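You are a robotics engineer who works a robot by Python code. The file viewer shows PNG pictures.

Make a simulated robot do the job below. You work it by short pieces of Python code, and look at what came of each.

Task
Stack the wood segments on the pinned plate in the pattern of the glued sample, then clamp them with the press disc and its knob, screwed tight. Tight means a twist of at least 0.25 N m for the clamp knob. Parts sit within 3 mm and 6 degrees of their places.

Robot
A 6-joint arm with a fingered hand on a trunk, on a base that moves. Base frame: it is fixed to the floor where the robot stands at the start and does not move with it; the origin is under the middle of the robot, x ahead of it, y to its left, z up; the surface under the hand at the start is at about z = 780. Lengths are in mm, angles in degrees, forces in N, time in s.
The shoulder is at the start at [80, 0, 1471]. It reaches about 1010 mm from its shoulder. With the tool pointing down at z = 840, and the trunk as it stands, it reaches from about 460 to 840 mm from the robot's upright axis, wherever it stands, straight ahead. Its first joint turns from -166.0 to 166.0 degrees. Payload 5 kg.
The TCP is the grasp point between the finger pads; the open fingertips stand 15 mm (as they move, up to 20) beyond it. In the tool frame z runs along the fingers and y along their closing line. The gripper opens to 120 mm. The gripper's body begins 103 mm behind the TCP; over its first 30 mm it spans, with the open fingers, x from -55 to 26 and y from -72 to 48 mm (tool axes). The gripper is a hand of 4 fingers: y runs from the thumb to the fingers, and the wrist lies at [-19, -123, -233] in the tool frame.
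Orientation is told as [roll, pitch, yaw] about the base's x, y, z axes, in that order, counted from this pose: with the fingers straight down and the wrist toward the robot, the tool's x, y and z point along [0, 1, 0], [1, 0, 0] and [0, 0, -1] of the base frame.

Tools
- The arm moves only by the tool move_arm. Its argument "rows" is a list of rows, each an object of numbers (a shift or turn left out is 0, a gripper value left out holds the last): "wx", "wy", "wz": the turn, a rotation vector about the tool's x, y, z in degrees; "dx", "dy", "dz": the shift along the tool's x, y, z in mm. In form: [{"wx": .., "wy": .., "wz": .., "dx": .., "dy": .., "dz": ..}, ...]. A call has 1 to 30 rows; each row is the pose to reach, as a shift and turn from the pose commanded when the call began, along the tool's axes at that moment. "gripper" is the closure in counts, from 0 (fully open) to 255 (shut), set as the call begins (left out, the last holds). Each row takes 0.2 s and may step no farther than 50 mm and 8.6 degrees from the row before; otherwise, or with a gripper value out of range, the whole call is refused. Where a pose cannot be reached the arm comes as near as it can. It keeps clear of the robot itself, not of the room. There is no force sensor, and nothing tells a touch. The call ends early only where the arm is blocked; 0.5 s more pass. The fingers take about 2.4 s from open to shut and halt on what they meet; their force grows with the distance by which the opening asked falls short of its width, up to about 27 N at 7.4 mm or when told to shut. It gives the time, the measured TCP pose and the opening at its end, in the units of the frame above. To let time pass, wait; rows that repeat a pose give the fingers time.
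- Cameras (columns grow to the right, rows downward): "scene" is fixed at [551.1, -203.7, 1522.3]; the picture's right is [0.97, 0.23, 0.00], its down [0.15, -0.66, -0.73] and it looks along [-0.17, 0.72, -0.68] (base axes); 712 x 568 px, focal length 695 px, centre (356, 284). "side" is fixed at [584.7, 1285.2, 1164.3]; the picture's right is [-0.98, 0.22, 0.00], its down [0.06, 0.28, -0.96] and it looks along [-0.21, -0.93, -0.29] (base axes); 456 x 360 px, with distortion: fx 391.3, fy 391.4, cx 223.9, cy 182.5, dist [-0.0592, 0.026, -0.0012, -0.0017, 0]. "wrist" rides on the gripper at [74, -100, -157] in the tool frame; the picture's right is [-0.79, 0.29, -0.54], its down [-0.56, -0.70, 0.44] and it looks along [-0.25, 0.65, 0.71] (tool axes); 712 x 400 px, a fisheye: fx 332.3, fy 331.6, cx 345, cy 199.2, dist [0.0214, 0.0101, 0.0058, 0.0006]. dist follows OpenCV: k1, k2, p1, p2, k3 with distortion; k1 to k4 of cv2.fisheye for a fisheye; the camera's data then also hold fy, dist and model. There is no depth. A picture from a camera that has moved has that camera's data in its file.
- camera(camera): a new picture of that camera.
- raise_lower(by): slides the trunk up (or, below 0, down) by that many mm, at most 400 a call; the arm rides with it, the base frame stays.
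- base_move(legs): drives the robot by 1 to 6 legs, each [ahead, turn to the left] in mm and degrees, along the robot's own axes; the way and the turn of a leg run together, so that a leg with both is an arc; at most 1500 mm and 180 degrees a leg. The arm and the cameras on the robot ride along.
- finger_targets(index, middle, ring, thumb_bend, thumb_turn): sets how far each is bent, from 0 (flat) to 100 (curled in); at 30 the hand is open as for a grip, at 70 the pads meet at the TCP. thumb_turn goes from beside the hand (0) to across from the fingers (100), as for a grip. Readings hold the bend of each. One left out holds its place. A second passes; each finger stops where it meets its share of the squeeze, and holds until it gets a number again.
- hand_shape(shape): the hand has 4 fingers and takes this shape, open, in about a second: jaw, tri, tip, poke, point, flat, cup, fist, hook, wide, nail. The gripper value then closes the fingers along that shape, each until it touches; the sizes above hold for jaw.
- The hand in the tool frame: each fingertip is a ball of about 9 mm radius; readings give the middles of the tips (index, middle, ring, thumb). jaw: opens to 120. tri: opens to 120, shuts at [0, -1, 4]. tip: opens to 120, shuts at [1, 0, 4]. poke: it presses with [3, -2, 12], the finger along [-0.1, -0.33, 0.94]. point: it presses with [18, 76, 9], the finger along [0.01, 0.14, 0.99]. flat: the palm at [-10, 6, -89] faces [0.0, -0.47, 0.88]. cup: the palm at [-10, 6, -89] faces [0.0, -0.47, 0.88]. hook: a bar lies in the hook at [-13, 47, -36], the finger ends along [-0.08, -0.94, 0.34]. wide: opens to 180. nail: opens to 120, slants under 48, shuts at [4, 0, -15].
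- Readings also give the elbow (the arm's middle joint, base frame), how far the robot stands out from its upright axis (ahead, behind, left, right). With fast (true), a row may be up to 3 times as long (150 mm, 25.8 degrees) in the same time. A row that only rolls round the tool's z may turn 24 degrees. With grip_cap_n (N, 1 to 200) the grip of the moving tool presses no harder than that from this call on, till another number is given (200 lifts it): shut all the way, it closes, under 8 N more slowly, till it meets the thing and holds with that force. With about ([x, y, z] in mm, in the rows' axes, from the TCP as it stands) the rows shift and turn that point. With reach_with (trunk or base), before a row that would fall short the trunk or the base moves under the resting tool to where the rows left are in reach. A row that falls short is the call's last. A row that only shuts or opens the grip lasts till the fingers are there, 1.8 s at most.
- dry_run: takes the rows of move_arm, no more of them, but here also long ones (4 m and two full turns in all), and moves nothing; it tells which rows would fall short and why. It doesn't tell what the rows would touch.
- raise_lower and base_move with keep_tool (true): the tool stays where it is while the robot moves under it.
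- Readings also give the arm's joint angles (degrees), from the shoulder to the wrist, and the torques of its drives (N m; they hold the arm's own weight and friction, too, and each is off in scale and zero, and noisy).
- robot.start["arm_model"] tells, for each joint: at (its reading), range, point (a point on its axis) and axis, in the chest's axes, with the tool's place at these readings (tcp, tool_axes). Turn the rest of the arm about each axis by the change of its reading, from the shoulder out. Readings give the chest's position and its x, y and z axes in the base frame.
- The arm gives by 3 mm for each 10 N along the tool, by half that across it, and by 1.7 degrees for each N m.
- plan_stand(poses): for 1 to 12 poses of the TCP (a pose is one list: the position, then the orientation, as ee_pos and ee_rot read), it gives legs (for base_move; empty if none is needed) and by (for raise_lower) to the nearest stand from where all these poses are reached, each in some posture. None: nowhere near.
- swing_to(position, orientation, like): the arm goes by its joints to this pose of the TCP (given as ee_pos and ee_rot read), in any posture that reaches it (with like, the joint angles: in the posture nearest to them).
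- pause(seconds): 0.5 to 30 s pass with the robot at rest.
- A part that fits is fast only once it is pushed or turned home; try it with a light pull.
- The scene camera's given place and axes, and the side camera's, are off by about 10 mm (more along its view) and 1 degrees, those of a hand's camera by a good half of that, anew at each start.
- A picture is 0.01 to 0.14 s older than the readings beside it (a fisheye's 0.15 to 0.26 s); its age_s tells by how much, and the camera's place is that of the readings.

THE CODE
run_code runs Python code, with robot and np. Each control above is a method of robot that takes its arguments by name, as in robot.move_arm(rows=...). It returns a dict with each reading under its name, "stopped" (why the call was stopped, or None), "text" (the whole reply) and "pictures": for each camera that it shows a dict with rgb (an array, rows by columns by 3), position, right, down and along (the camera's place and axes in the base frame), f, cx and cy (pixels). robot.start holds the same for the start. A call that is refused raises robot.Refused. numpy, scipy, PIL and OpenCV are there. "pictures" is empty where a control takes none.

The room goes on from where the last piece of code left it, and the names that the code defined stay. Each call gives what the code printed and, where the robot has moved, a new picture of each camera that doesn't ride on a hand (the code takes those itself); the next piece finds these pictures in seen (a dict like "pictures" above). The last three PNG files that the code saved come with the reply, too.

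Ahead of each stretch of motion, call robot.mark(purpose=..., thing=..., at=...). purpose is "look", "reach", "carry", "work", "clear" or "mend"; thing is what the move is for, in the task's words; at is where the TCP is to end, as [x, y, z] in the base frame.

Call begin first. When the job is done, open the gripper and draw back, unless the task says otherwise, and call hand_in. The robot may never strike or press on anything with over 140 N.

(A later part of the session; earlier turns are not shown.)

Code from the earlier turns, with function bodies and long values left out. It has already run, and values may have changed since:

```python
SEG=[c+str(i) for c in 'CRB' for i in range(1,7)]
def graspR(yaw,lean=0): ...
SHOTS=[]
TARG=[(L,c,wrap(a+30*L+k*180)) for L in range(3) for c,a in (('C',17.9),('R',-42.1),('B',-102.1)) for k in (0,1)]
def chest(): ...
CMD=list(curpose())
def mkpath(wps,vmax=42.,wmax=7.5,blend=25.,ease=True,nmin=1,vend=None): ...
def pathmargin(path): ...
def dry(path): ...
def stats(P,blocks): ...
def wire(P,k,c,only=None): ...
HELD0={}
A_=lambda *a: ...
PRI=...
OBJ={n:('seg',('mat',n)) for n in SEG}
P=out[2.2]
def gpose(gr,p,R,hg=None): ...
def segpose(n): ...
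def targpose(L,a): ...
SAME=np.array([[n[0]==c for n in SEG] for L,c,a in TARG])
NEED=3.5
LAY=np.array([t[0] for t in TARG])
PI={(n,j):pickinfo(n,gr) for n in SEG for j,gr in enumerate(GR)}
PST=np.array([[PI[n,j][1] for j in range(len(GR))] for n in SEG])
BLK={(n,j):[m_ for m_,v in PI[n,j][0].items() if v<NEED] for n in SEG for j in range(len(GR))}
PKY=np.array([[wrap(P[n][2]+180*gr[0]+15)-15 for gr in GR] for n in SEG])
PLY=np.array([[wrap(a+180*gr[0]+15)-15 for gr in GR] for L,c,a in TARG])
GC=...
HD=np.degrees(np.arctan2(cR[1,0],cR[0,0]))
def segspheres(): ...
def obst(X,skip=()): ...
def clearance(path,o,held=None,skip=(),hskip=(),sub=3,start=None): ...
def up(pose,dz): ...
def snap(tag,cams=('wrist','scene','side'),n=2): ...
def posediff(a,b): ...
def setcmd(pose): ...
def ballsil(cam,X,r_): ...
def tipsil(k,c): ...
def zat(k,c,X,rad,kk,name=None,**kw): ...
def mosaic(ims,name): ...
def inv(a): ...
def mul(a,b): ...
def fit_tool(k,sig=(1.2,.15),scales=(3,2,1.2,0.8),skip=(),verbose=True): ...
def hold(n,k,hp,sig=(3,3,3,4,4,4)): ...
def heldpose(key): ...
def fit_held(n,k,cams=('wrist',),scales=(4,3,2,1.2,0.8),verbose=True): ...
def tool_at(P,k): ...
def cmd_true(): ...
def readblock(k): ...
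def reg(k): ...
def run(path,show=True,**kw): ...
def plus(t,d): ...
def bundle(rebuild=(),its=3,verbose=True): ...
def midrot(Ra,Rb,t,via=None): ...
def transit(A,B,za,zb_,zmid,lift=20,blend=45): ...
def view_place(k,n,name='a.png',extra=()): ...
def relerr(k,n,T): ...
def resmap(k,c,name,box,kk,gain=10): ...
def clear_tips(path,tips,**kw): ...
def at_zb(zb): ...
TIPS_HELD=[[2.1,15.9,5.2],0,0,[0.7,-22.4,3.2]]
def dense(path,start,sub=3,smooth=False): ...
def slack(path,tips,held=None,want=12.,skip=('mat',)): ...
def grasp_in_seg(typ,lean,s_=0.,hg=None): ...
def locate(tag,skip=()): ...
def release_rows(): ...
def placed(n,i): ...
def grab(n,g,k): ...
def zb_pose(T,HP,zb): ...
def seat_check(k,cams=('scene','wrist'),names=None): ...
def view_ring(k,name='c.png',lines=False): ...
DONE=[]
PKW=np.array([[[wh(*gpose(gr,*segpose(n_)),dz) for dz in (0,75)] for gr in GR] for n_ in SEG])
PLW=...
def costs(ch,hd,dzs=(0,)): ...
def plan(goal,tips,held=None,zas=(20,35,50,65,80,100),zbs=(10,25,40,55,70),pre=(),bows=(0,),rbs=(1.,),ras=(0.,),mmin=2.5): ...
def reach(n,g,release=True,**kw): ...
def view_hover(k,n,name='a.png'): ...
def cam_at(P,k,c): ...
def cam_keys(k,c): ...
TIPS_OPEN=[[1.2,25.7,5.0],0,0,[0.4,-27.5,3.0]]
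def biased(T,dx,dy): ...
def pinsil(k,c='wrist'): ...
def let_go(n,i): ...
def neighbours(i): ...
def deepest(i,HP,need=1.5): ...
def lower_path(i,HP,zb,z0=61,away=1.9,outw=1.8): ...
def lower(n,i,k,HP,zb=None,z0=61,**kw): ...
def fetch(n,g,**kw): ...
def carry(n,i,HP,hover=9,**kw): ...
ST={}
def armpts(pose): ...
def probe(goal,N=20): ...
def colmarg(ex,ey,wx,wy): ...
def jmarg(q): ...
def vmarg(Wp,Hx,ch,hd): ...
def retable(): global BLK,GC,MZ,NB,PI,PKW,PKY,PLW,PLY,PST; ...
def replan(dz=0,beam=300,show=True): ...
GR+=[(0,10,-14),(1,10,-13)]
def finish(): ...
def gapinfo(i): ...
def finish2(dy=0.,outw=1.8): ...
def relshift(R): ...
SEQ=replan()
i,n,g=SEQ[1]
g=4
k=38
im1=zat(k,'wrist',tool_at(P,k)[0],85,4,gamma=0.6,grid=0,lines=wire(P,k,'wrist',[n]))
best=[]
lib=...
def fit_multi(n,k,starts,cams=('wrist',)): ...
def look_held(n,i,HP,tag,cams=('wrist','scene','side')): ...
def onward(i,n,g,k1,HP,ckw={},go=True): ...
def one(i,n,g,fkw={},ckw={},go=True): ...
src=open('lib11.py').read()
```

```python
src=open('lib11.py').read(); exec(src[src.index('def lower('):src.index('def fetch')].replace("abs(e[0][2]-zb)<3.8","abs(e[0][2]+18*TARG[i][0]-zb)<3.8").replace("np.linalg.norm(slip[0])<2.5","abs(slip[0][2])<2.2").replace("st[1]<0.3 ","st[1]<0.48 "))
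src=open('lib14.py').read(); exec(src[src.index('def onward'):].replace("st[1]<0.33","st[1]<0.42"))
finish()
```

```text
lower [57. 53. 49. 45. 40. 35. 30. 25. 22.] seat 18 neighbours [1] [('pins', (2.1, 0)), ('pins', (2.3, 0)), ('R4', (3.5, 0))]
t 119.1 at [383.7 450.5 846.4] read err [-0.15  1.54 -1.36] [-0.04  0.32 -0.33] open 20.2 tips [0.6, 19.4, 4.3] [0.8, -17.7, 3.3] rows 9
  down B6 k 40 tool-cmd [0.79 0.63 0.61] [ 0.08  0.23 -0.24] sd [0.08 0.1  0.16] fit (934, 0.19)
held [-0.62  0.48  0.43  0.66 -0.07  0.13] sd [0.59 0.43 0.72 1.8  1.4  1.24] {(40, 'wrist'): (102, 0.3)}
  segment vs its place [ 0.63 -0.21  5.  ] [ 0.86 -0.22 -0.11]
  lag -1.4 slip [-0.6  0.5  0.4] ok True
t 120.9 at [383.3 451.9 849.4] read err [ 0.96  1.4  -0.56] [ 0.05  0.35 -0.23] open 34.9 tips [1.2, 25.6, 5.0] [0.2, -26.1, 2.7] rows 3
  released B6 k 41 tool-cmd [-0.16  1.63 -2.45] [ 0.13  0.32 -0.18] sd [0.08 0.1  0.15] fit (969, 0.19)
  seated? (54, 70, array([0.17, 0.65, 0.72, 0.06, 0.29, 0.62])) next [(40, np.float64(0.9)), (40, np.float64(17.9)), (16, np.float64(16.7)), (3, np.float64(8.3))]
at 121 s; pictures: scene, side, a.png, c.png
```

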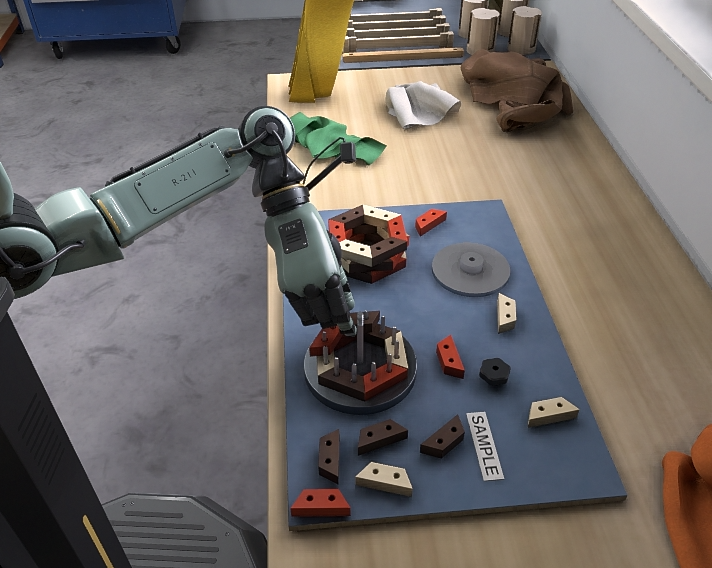

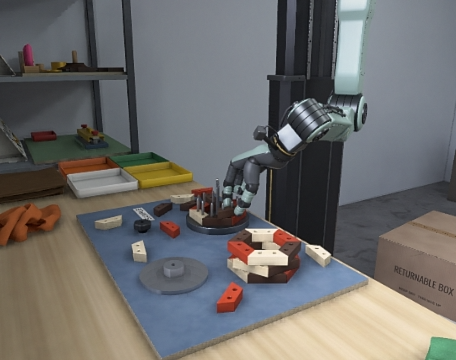

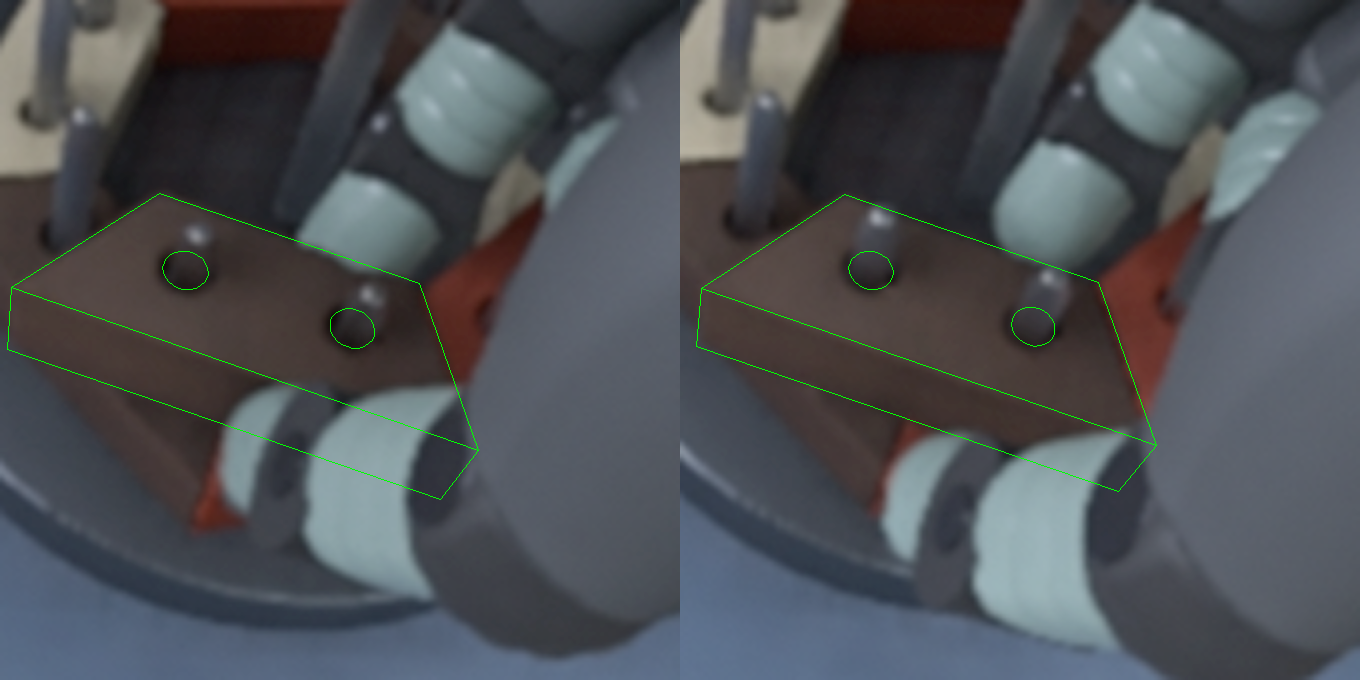

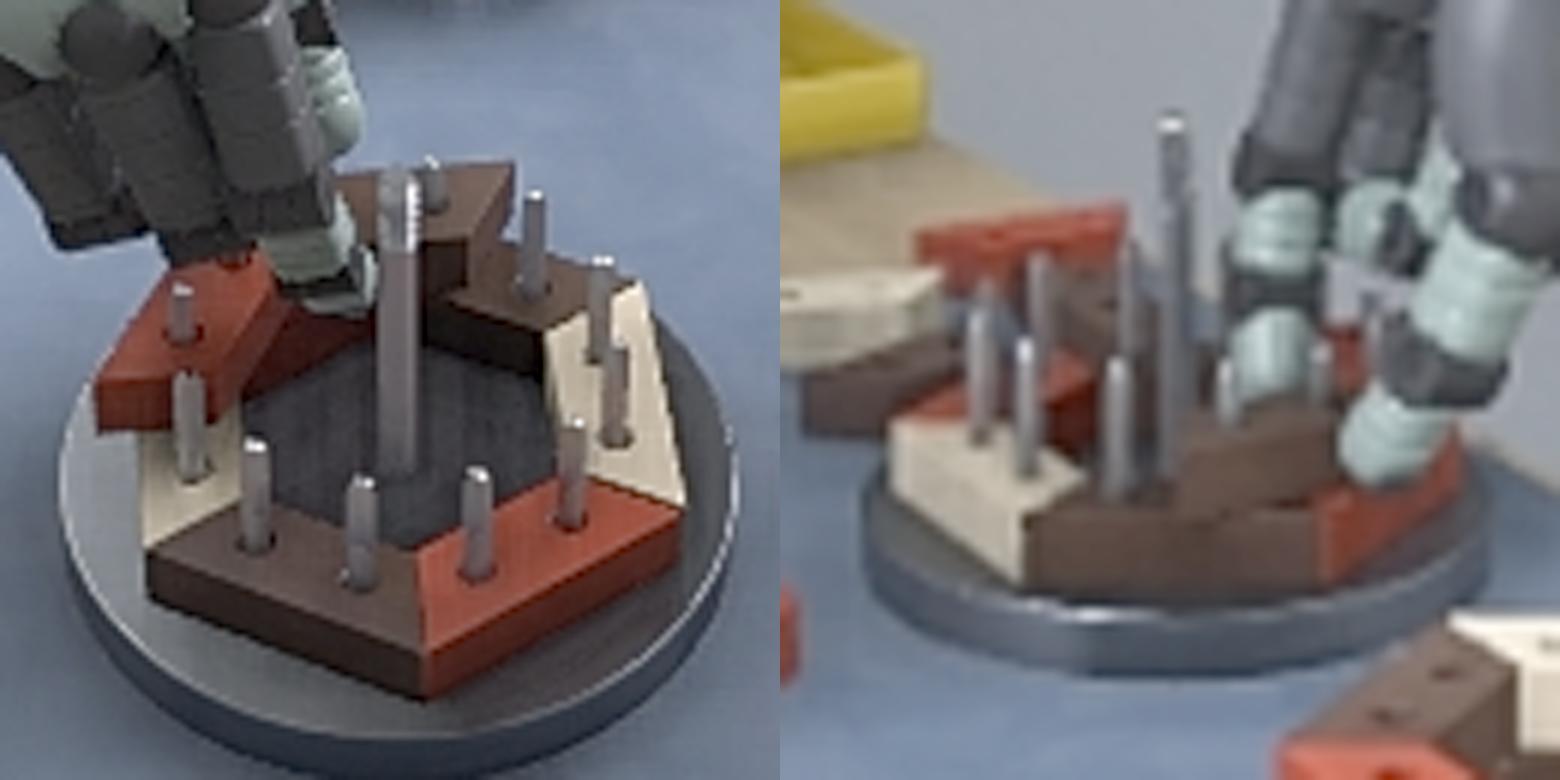

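```python
i,n,g=SEQ[2]
one(i,n,g,fkw=dict(rbs=(1,.7),ras=(0,),bows=(0,40)),ckw=dict(ras=(0,.15),bows=(0,40,-40)))
```

```text
plan (95, 40, (0, 1), 0) slack (0.8, 'B6', 0, 1.8) joint margin 4 rows 13
  grasp clearance [('mat', (1.6, 0)), ('C5', (4.8, 0)), ('knob', (16.1, 0)), ('B5', (57.5, 0))]
t 124.6 at [656.1 376.1 808.7] read err [2.03 1.58 1.41] [-0.24  0.14 -0.05] open 34.9 tips [1.2, 25.6, 5.0] [0.2, -26.1, 2.7] rows 14
t 126.1 at [656.1 376.1 808.7] read err [2.03 1.68 1.51] [-0.24  0.14 -0.05] open 19.7 tips [2.4, 16.5, 4.5] [-0.2, -20.3, 2.3] rows 1
  grip C5 k 42 tool-cmd [0.48 0.8  0.68] [-0.12  0.06 -0.03] sd [0.24 0.39 0.34] fit (77, 0.14)
held [-1.42  0.08  0.02 -0.07 -0.16  0.69] sd [0.2  0.12 0.28 0.19 0.19 0.21] {(42, 'wrist'): (151, 0.39)}
Traceback (most recent call last):
  File "code78", line 3, in <module>
    one(i,n,g,fkw=dict(rbs=(1,.7),ras=(0,),bows=(0,40)),ckw=dict(ras=(0,.15),bows=(0,40,-40)))
    ~~~^^^^^^^^^^^^^^^^^^^^^^^^^^^^^^^^^^^^^^^^^^^^^^^^^^^^^^^^^^^^^^^^^^^^^^^^^^^^^^^^^^^^^^^
AssertionError: poor fit of the held segment
at 126 s; pictures: scene, side
```

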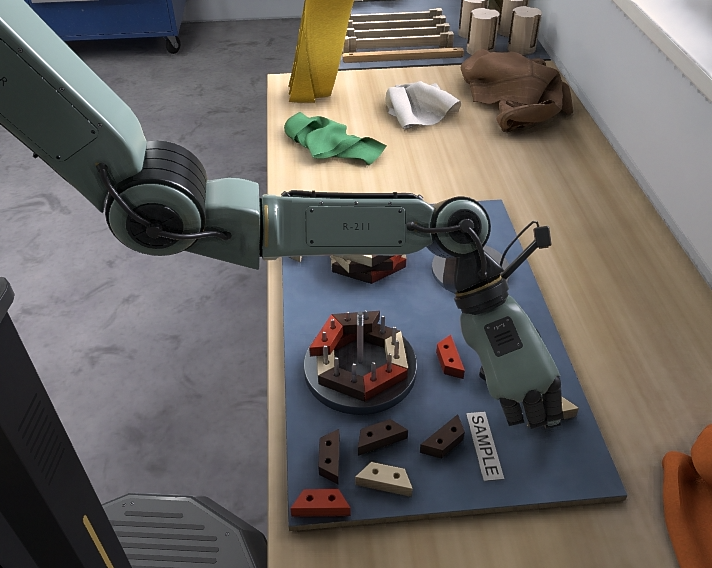

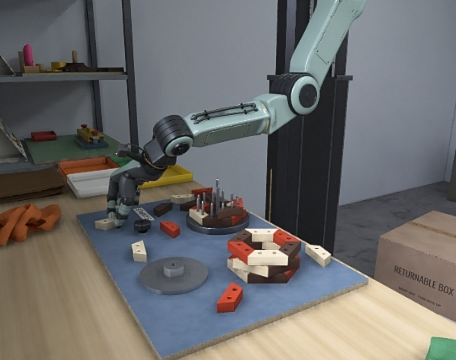

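```python
k=42; PRI['h42']=(0,A_(4,1.5,1.0,1,1,4)); B=fit_multi(n,k,[P['h42'].copy(),np.zeros(6)]); st=stats(P,B)[k,'wrist']
src=open('lib11.py').read()
exec(src[src.index('def fetch'):src.index('def carry')].replace("16<r['opening']<25","13<r['opening']<26").replace("st[1]<0.35","st[1]<0.45").replace("sig=(4,1.5,0.3,0.2,0.2,4)","sig=(4,1.5,0.6,0.4,0.4,4)").replace("B=fit_held(n,k);","sx=1 if typ else -1; B=fit_multi(n,k,[A_(sx*x0,0,0,0,0,rz) for x0 in (0,2.5) for rz in (-3,0,3)]);"))
if st[1]<0.3: onward(i,n,g,k,heldpose('h42'),ckw=dict(ras=(0,.15),bows=(0,40,-40)))
else: zat(k,'wrist',tool_at(P,k)[0],85,5,'a.png',gamma=0.8,grid=0,lines=wire(P,k,'wrist',[n]))
```

```text
held [-1.07  0.16 -0.11 -0.29 -1.7   0.53] sd [0.43 0.14 0.59 0.55 0.58 0.38] {(42, 'wrist'): (157, 0.2)}
  plan (25, 20, (0, 1.0), 0) slack (3.6, 'held-knob', 4, 15.6) joint margin 20 rows 18
t 130.2 at [453.5 437.  886.1] read err [-1.01  0.03 -1.81] [0.1  0.26 0.1 ] open 21.1 tips [1.9, 16.8, 4.4] [-0.2, -20.3, 2.3] rows 18
  over pins C5 k 43 tool-cmd [-1.32  0.75 -1.17] [0.07 0.16 0.03] sd [0.12 0.11 0.13] fit (1285, 0.2)
held [ 0.2  -0.5   0.43  0.29  2.03 -0.57] sd [0.21 0.11 0.26 0.45 0.53 0.32] {(43, 'wrist'): (155, 0.17), (43, 'scene'): (11, 0.17), (43, 'side'): (18, 0.21)}
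  segment vs its place [ 0.65  0.14 42.  ] [ 0.45  2.09 -0.53]
  lower [57. 53. 49. 45. 40. 35. 30. 22. 18.] seat 18 neighbours [1] [('C3', (3.2, 0)), ('rod', (3.5, 0)), ('C3', (5.5, 0))]
t 133.0 at [451.9 437.7 843.1] read err [0.79 0.8  1.01] [-0.42  0.08  0.03] open 22.2 tips [1.9, 16.8, 4.4] [1.1, -20.5, 2.7] rows 9
  down C5 k 44 tool-cmd [0.25 0.47 1.64] [-0.32 -0.01 -0.01] sd [0.08 0.09 0.09] fit (1302, 0.2)
held [-0.19  0.45 -0.46  0.51 -0.16 -0.13] sd [0.49 0.3  0.62 1.15 0.69 0.8 ] {(44, 'wrist'): (121, 0.16)}
  segment vs its place [1.17 0.72 1.15] [ 0.29  0.07 -0.14]
  lag 1.0 slip [-0.2  0.4 -0.5] ok True
t 134.8 at [451.9 437.7 846.1] read err [ 1.29 -0.2  -0.39] [-0.34  0.01 -0.07] open 35.9 tips [0.6, 25.3, 5.4] [-0.6, -27.0, 2.4] rows 3
  released C5 k 45 tool-cmd [1.29 0.25 0.36] [-0.3  -0.09 -0.07] sd [0.08 0.09 0.1 ] fit (1289, 0.2)
  seated? (99, 113, array([ 0.01,  0.09,  0.64, -0.99,  0.54, -0.48])) next [(98, np.float64(0.4)), (44, np.float64(19.0)), (26, np.float64(14.4)), (19, np.float64(7.8))]
at 135 s; pictures: scene, side, a.png, b.png, c.png
```

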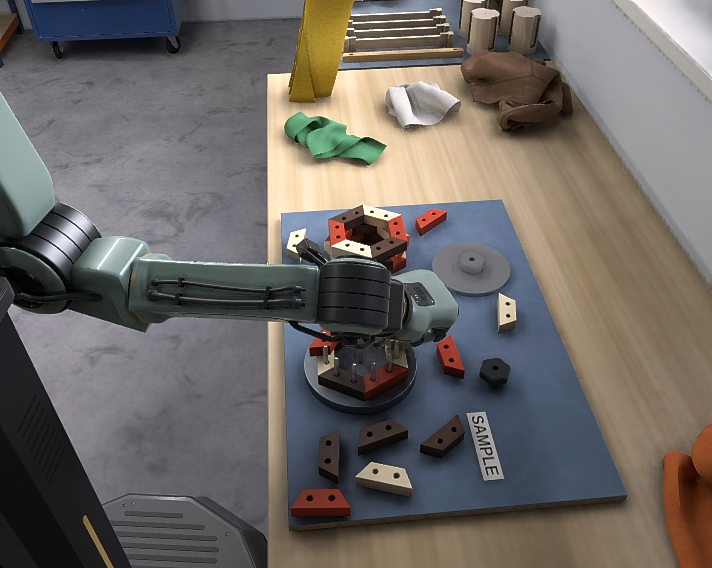

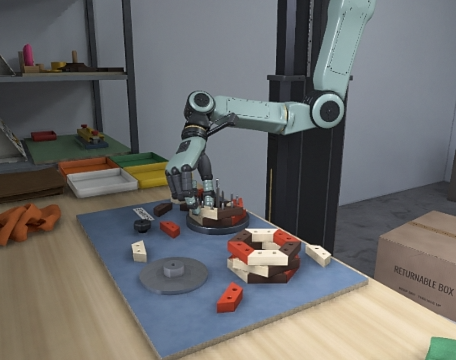

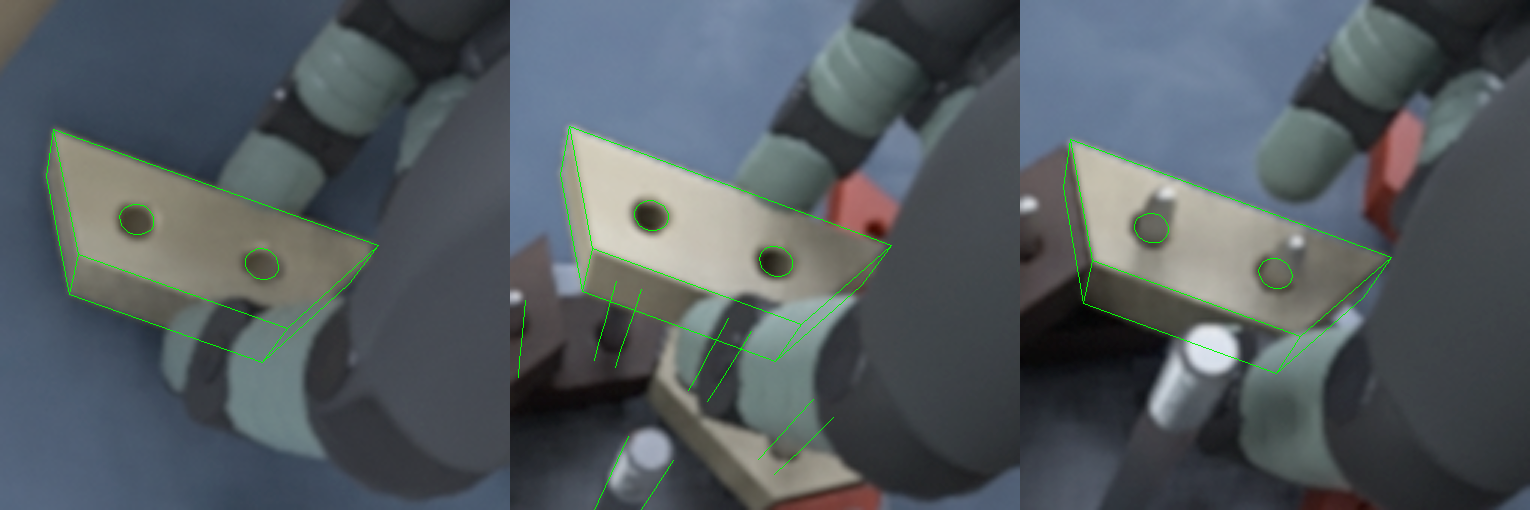

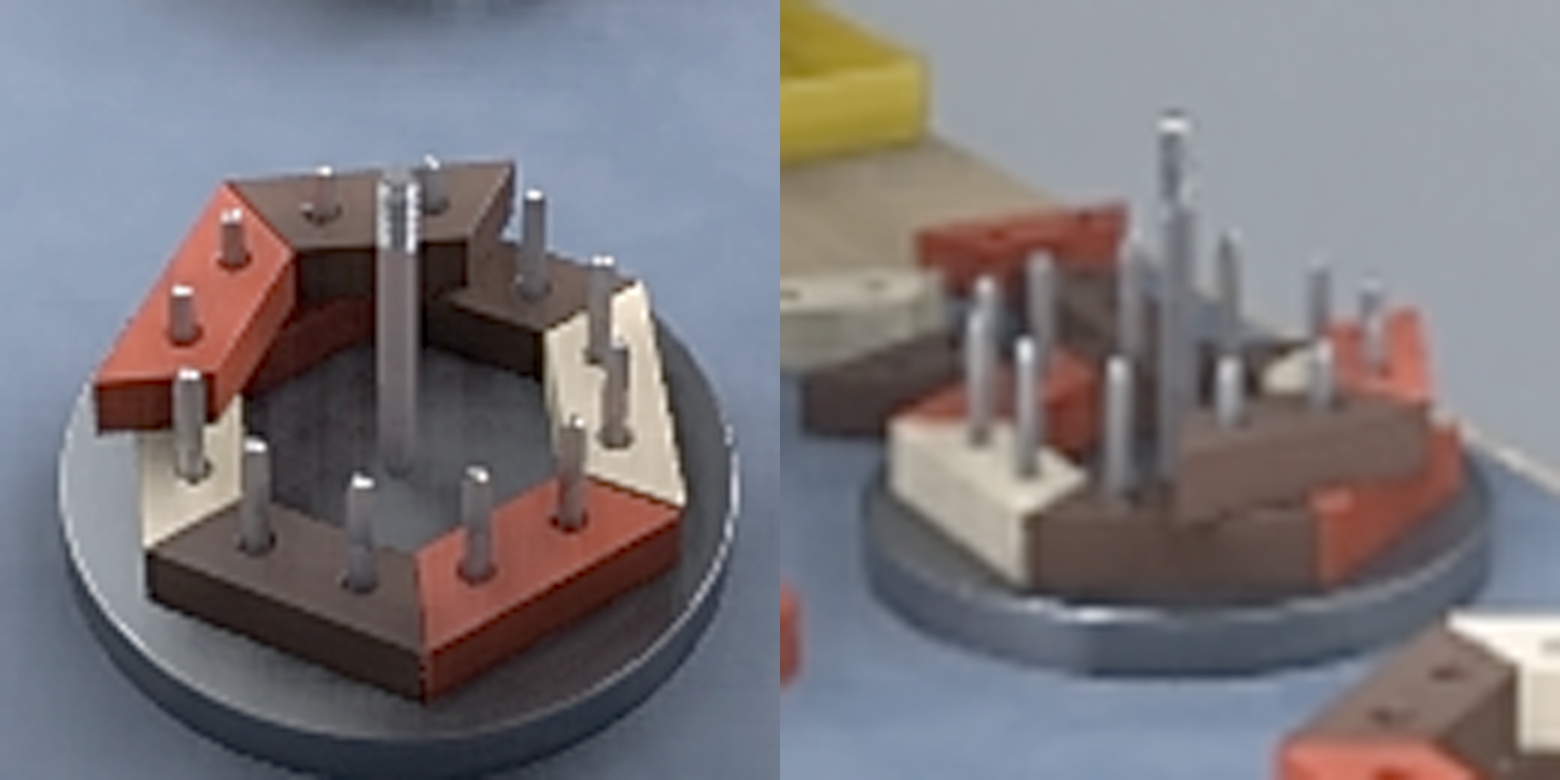

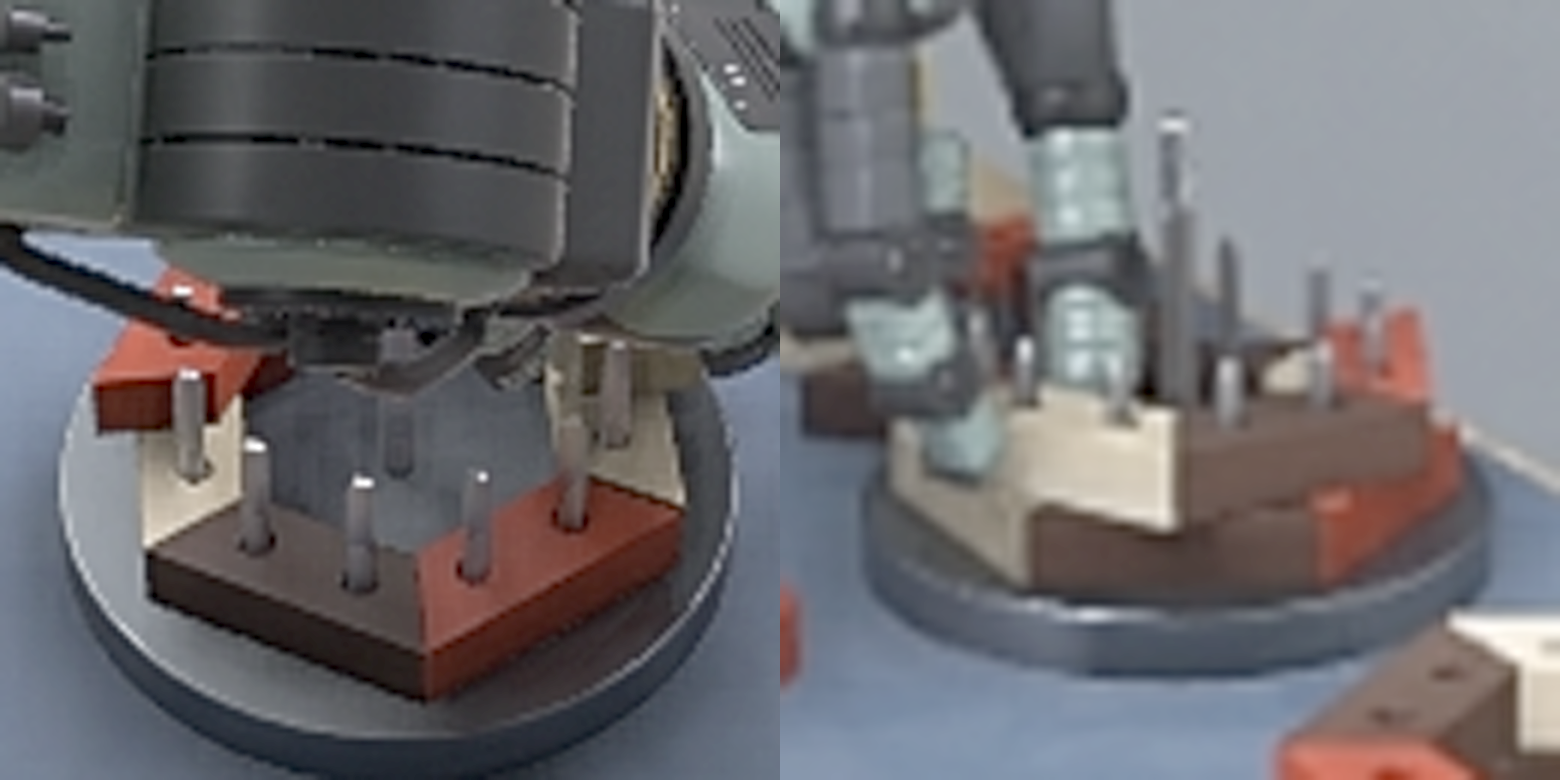

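```python
i,n,g=SEQ[3]
one(i,n,g,fkw=dict(rbs=(1,.7,.4),ras=(0,),bows=(0,40,-40)),ckw=dict(ras=(0,.2,.4),bows=(0,40,-40)))
```

```text
plan (35, 70, (0, 1), 40) slack (-5.8, 'pins', 2, 6.2) joint margin 3 rows 10
Traceback (most recent call last):
  File "code80", line 3, in <module>
    one(i,n,g,fkw=dict(rbs=(1,.7,.4),ras=(0,),bows=(0,40,-40)),ckw=dict(ras=(0,.2,.4),bows=(0,40,-40)))
    ~~~^^^^^^^^^^^^^^^^^^^^^^^^^^^^^^^^^^^^^^^^^^^^^^^^^^^^^^^^^^^^^^^^^^^^^^^^^^^^^^^^^^^^^^^^^^^^^^^^
AssertionError: no clear path
at 135 s; pictures: none, as the robot has not moved
```

```python
def costs(ch,hd,dzs=(0,)):
    pk=vmarg(PKW[...,0,:],PKW[...,1,:],ch,hd).min(-1); pl=vmarg(PLW[...,0,:],PLW[...,1,:],ch,hd).min(-1)
    mg=np.minimum(pk[None],pl[:,None]); dy=np.abs(PLY[:,None]-PKY[None]); stc=PST[:,:,LAY].transpose(2,0,1)
    cst=np.where(mg<7,1000-mg*5,0)+np.maximum(0,14-mg)*4+np.where(dy>150,300,0)+dy*0.25+GC[:,None]+np.where(stc<NEED,1000,0)+np.maximum(0,7-stc)*4
    return np.where(SAME[...,None],cst,1e5),pk,pl
SEQ=replan()
```

```text
dz 0 cost 1000000000
at 135 s; pictures: none, as the robot has not moved
```

```python
cp,cR=chest(); cst,pk,pl=costs(cp,HD); dn=[x for _,x in DONE]
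print('      ',' '.join('%-13s'%str(g_).replace(' ','') for g_ in GR))
for n_ in SEG:
    if n_ not in dn: print('%-6s'%n_,' '.join('%-13s'%('%d/%d/%s'%(pk[SEG.index(n_),j],PI[n_,j][1][1],','.join('%s%d'%(b,PI[n_,j][0][b]) for b in BLK[n_,j] if b not in dn)) if pk[SEG.index(n_),j]>-5 else '-') for j in range(len(GR))))
for i_,t in enumerate(TARG):
    if i_ not in [d_[0] for d_ in DONE]: print('%d%s%4d'%t,' '.join('%-13s'%('%d'%pl[i_,j] if pl[i_,j]>-5 else '-') for j in range(len(GR))))
```

```text
(0,15,-11)    (0,20,-10)    (0,27,-9)     (1,15,-11)    (1,20,-10)    (1,27,-9)     (0,-15,10)    (0,-25,9)     (1,-30,10)    (1,-36,9)     (0,10,-14)    (1,10,-13)   
C2     7/5/          3/5/          -2/4/         -             -             -             19/5/         14/4/         0/0/          1/1/          11/5/         -            
C4     -             -             -             26/43/        24/40/        21/34/        -             -             8/17/         0/15/         -             28/45/       
C6     19/52/B42     23/51/B41     26/44/B41     4/70/         4/70/         -             2/67/         0/68/         0/51/B41      -2/50/B40     15/52/B41     -2/70/       
R1     23/-1/        28/-4/        33/-9/        -             -             -             -             -             9/17/         13/10/        18/0/         -            
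R3     23/3/         21/2/         18/0/         -             -             -             32/4/         35/3/         -             -             24/2/         -            
R6     27/95/B33     27/95/B33     27/96/B33     -             -             -             8/85/B3-8     3/81/B3-8     -             -             26/95/        -            
B3     0/71/         -             -             -             -             -             23/44/B4-3    24/30/B4-3    -             -             5/74/         -            
B4     24/4/C63      24/4/C63      24/4/C62      -2/1/         -2/0/         -             15/-1/        10/-4/        3/7/C6-1      4/7/C6-2      25/5/C62      -2/1/        
B5     -             -             -             25/39/        25/40/        24/40/        2/43/         3/43/         24/39/        20/39/        -             25/39/       
1C-132 -             -             -             23            20            17            -             -             16            10            -             25           
1R -12 25            26            27            -             -             -             30            25            -             -             24            -            
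1B -72 15            19            19            -2            -3            -             -2            -             18            21            11            -1           
2C  77 16            14            11            -             -             -2            25            24            -             -             18            -            
2C-102 -             -2            0             7             5             3             -             -             21            21            -             10           
2R  17 25            24            23            -             -             -             26            27            -             -             25            -            
2R-162 -             -             -             20            22            25            -             -             8             9             -             19           
2B -42 22            21            20            -             -             -             13            8             0             2             23            -            
2B 137 -             -             -             12            8             3             -1            2             -2            -4            -             16
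at 135 s; pictures: none, as the robot has not moved
```

```python
setcmd(cmd_true()); G=gpose(GR[4],*segpose('C6'))
for za,zb_,rb,bow in ((65,60,0.4,0),(65,60,0.4,40),(65,40,0.6,50),(65,40,0.6,80),(80,40,.5,60)):
    a=(CMD[0]+[0,0,za],CMD[1]); b=(G[0]+[0,0,zb_],midrot(CMD[1],G[1],rb)); d=b[0]-a[0]; s_=A_(-d[1],d[0],0)/np.hypot(d[0],d[1])
    path=mkpath([a,((a[0]+b[0])/2+bow*s_,midrot(a[1],b[1],0.5)),b,G],blend=40)
    print(za,zb_,rb,bow,pathmargin(path).round(0),slack(path,TIPS_OPEN))
print([armpts(x)[0].round(0) for x in path])
for g_ in (3,4,11): 
    G=gpose(GR[g_],*segpose('C6')); print(GR[g_],[(armpts(up(G,z))[0].round(0),pathmargin([up(G,z)]).round(0)) for z in (0,40,70)])
```

```text
65 60 0.4 0 [21. 20. 18. 12.  6. -1. -9. -4.  4. 11. 12. 13.] (0.8, 'C5', 0, 3.3)
65 60 0.4 40 [21. 20. 17. 11.  4. -3. -9. -4.  3. 11. 12. 13.] (0.8, 'C5', 0, 3.4)
65 40 0.6 50 [21. 20. 18. 12.  5. -1. -2.  0.  5. 11. 12. 13.] (0.8, 'C5', 0, 3.3)
65 40 0.6 80 [21. 20. 17. 11.  4.  4.  4.  2.  5. 11. 12. 13.] (0.8, 'C5', 0, 3.4)
80 40 0.5 60 [21. 20. 18. 14.  8.  1. -4. -4. -1.  5. 12. 13. 13.] (0.8, 'C5', 0, 3.3)
[array([100.,   6.,  95.,  40., -84., -38.]), array([100.,   6., 100.,  40., -88., -35.]), array([101.,   8., 100.,  41., -92., -35.]), array([104.,  12.,  95.,  42., -94., -40.]), array([107.,  17.,  85.,  43., -95., -47.]), array([110.,  21.,  77.,  43., -96., -54.]), array([113.,  23.,  72.,  43., -99., -61.]), array([ 116.,   24.,   69.,   43., -101.,  -68.]), array([ 119.,   26.,   64.,   41., -103.,  -75.]), array([ 119.,   29.,   57.,   39., -104.,  -83.]), array([ 118.,   33.,   48.,   36., -103.,  -90.]), array([ 117.,   36.,   41.,   34., -102.,  -96.]), array([ 116.,   37.,   37.,   33., -102.,  -98.])]
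(1, 15, -11) [(array([ 117.,   32.,   48.,   35., -103.,  -99.]), array([12.])), (array([ 117.,   30.,   58.,   36., -109.,  -94.]), array([6.])), (array([ 117.,   30.,   64.,   37., -114.,  -90.]), array([1.]))]
(1, 20, -10) [(array([ 116.,   37.,   37.,   33., -102.,  -98.]), array([13.])), (array([ 116.,   34.,   50.,   35., -109.,  -93.]), array([6.])), (array([ 116.,   33.,   57.,   36., -114.,  -89.]), array([1.]))]
(1, 10, -13) [(array([ 117.,   28.,   55.,   36., -102., -100.]), array([5.])), (array([ 117.,   27.,   64.,   37., -108.,  -95.]), array([2.])), (array([ 117.,   27.,   70.,   38., -112.,  -92.]), array([2.]))]
at 135 s; pictures: none, as the robot has not moved
```

```python
import inspect
import time
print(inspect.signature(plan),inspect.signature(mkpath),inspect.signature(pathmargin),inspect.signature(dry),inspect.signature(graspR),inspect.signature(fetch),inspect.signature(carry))
def preview(i,n,g,fkw={},ckw={},start=None):
    sv=(CMD[0].copy(),CMD[1].copy()); t0=time.time()
    try:
        setcmd(start or cmd_true()); G=gpose(GR[g],*segpose(n)); G=(G[0]+0.7*G[1][:,1],G[1])
        path=plan(G,TIPS_OPEN,zas=(35,50,65,80,95,110),zbs=(40,55,70,85,100),**fkw)
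        if start is None: print(dry(path)[:300])
        print('  grasp clearance',clear_tips([G],TIPS_OPEN,start=G,sub=1)[:4])
        HP=mul(inv(G),segpose(n)); setcmd(G); o=OBJ.pop(n)
        try:
            T=targpose(TARG[i][0],TARG[i][2]); HOV=zb_pose(T,HP,61)
            p2=plan(HOV,TIPS_HELD,HP,zas=(25,45,65,85,110),zbs=(10,20,35,50,62),**ckw)
        finally: OBJ[n]=o
    finally: setcmd(sv); print('took',time.time()-t0)
preview(7,'C6',4,dict(rbs=(.6,.7,.8),bows=(80,100,120),mmin=1.5),dict(ras=(0,.2,.4),bows=(0,-80,-100,-120),mmin=1.5))
```

```text
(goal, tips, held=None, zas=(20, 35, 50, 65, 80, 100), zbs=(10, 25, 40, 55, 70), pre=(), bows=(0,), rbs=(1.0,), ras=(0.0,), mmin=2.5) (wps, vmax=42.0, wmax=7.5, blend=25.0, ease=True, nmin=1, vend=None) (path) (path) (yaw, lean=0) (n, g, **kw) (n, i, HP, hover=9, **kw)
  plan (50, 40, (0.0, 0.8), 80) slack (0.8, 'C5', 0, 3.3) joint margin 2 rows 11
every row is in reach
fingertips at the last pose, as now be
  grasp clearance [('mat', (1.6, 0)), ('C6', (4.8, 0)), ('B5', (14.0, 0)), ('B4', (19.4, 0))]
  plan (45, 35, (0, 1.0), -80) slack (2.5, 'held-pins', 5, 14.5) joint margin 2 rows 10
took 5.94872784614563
at 135 s; pictures: scene, side
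```

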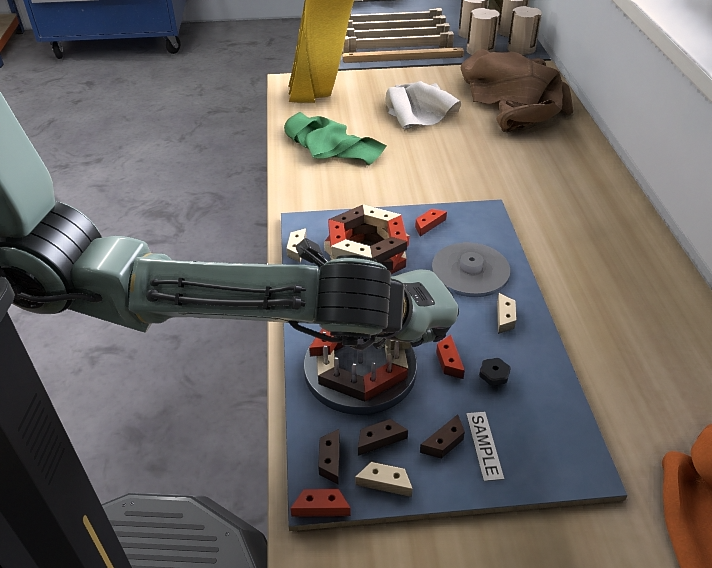

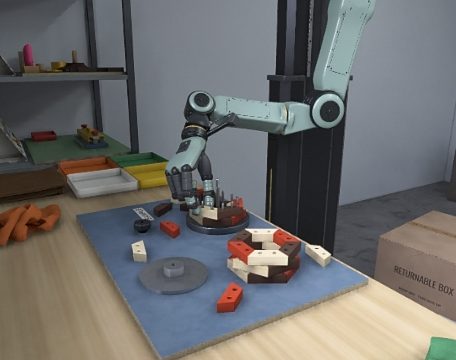

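```python
one(7,'C6',4,fkw=dict(rbs=(.6,.7,.8),bows=(80,100,120),mmin=1.5),ckw=dict(ras=(0,.2,.4),bows=(-80,-100,-120),mmin=1.5))
```

```text
plan (50, 40, (0.0, 0.8), 80) slack (0.8, 'C5', 0, 3.3) joint margin 2 rows 11
  grasp clearance [('mat', (1.6, 0)), ('C6', (4.8, 0)), ('B5', (14.0, 0)), ('B4', (19.4, 0))]
t 137.6 at [488.9 241.3 808.7] read err [ 0.2  -0.17 -0.19] [ 0.07  0.07 -0.19] open 36.0 tips [0.6, 25.3, 5.4] [-0.6, -27.0, 2.4] rows 12
t 138.9 at [488.9 241.3 808.7] read err [ 0.    0.03 -0.39] [ 0.07  0.07 -0.19] open 22.3 tips [2.8, 17.7, 5.3] [0.2, -18.8, 3.2] rows 1
  grip C6 k 46 tool-cmd [-1.35  0.94  0.9 ] [ 0.01 -0.02 -0.31] sd [0.06 0.08 0.17] fit (1180, 0.26)
held [-1.06 -0.04 -0.33 -0.01  0.06  2.68] sd [0.31 0.13 0.41 0.37 0.34 0.34] {(46, 'wrist'): (116, 0.08)}
  plan (45, 35, (0, 1.0), -80) slack (2.2, 'held-pins', 5, 14.2) joint margin 2 rows 10
t 141.4 at [387.2 365.5 886.7] read err [-3.28  0.57 -0.57] [-0.27  0.15  0.33] open 19.9 tips [1.1, 18.2, 4.9] [0.2, -18.8, 3.2] rows 10
  over pins C6 k 47 tool-cmd [-2.36  0.91 -0.85] [-0.21  0.09  0.3 ] sd [0.12 0.12 0.19] fit (1145, 0.19)
held [ 0.16  0.    0.88 -0.57 -0.84  0.03] sd [0.25 0.21 0.34 0.83 0.49 0.49] {(47, 'wrist'): (128, 0.14), (47, 'scene'): (15, 0.54), (47, 'side'): (8, 0.33)}
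  segment vs its place [ 0.39 -1.45 42.72] [-0.5  -1.05  0.33]
  lower [57. 53. 49. 45. 40. 35. 30. 23. 20.] seat 18 neighbours [-1] [('pins', (1.9, 0)), ('pins', (1.9, 0)), ('B2', (3.8, 0))]
t 144.1 at [385.1 365.  845.2] read err [2.83 1.25 0.82] [-0.13 -0.29 -0.17] open 19.9 tips [1.1, 18.2, 4.9] [0.2, -18.8, 3.2] rows 9
  down C6 k 48 tool-cmd [1.57 1.07 0.92] [-0.01 -0.24 -0.09] sd [0.1  0.09 0.17] fit (1195, 0.2)
held [-0.22 -0.39 -0.35 -1.33  0.49  0.47] sd [0.48 0.23 0.56 0.94 0.69 0.58] {(48, 'wrist'): (108, 0.15)}
  segment vs its place [-1.22 -0.09  2.53] [-1.14  0.64  0.38]
  lag 0.8 slip [-0.2 -0.4 -0.3] ok True
t 146.0 at [384.  364.  848.2] read err [1.54 0.17 0.42] [-0.13 -0.29 -0.17] open 33.4 tips [-0.5, 26.2, 4.4] [1.1, -27.4, 2.9] rows 3
  released C6 k 49 tool-cmd [ 1.    1.1  -0.07] [-0.04 -0.31 -0.12] sd [0.11 0.1  0.18] fit (1176, 0.18)
  seated? (80, 97, array([-0.12,  0.3 , -0.01, -2.03, -0.86,  0.43])) next [(59, np.float64(19.4)), (58, np.float64(1.8)), (20, np.float64(8.9)), (20, np.float64(14.1))]
at 146 s; pictures: scene, side, a.png, b.png, c.png
```

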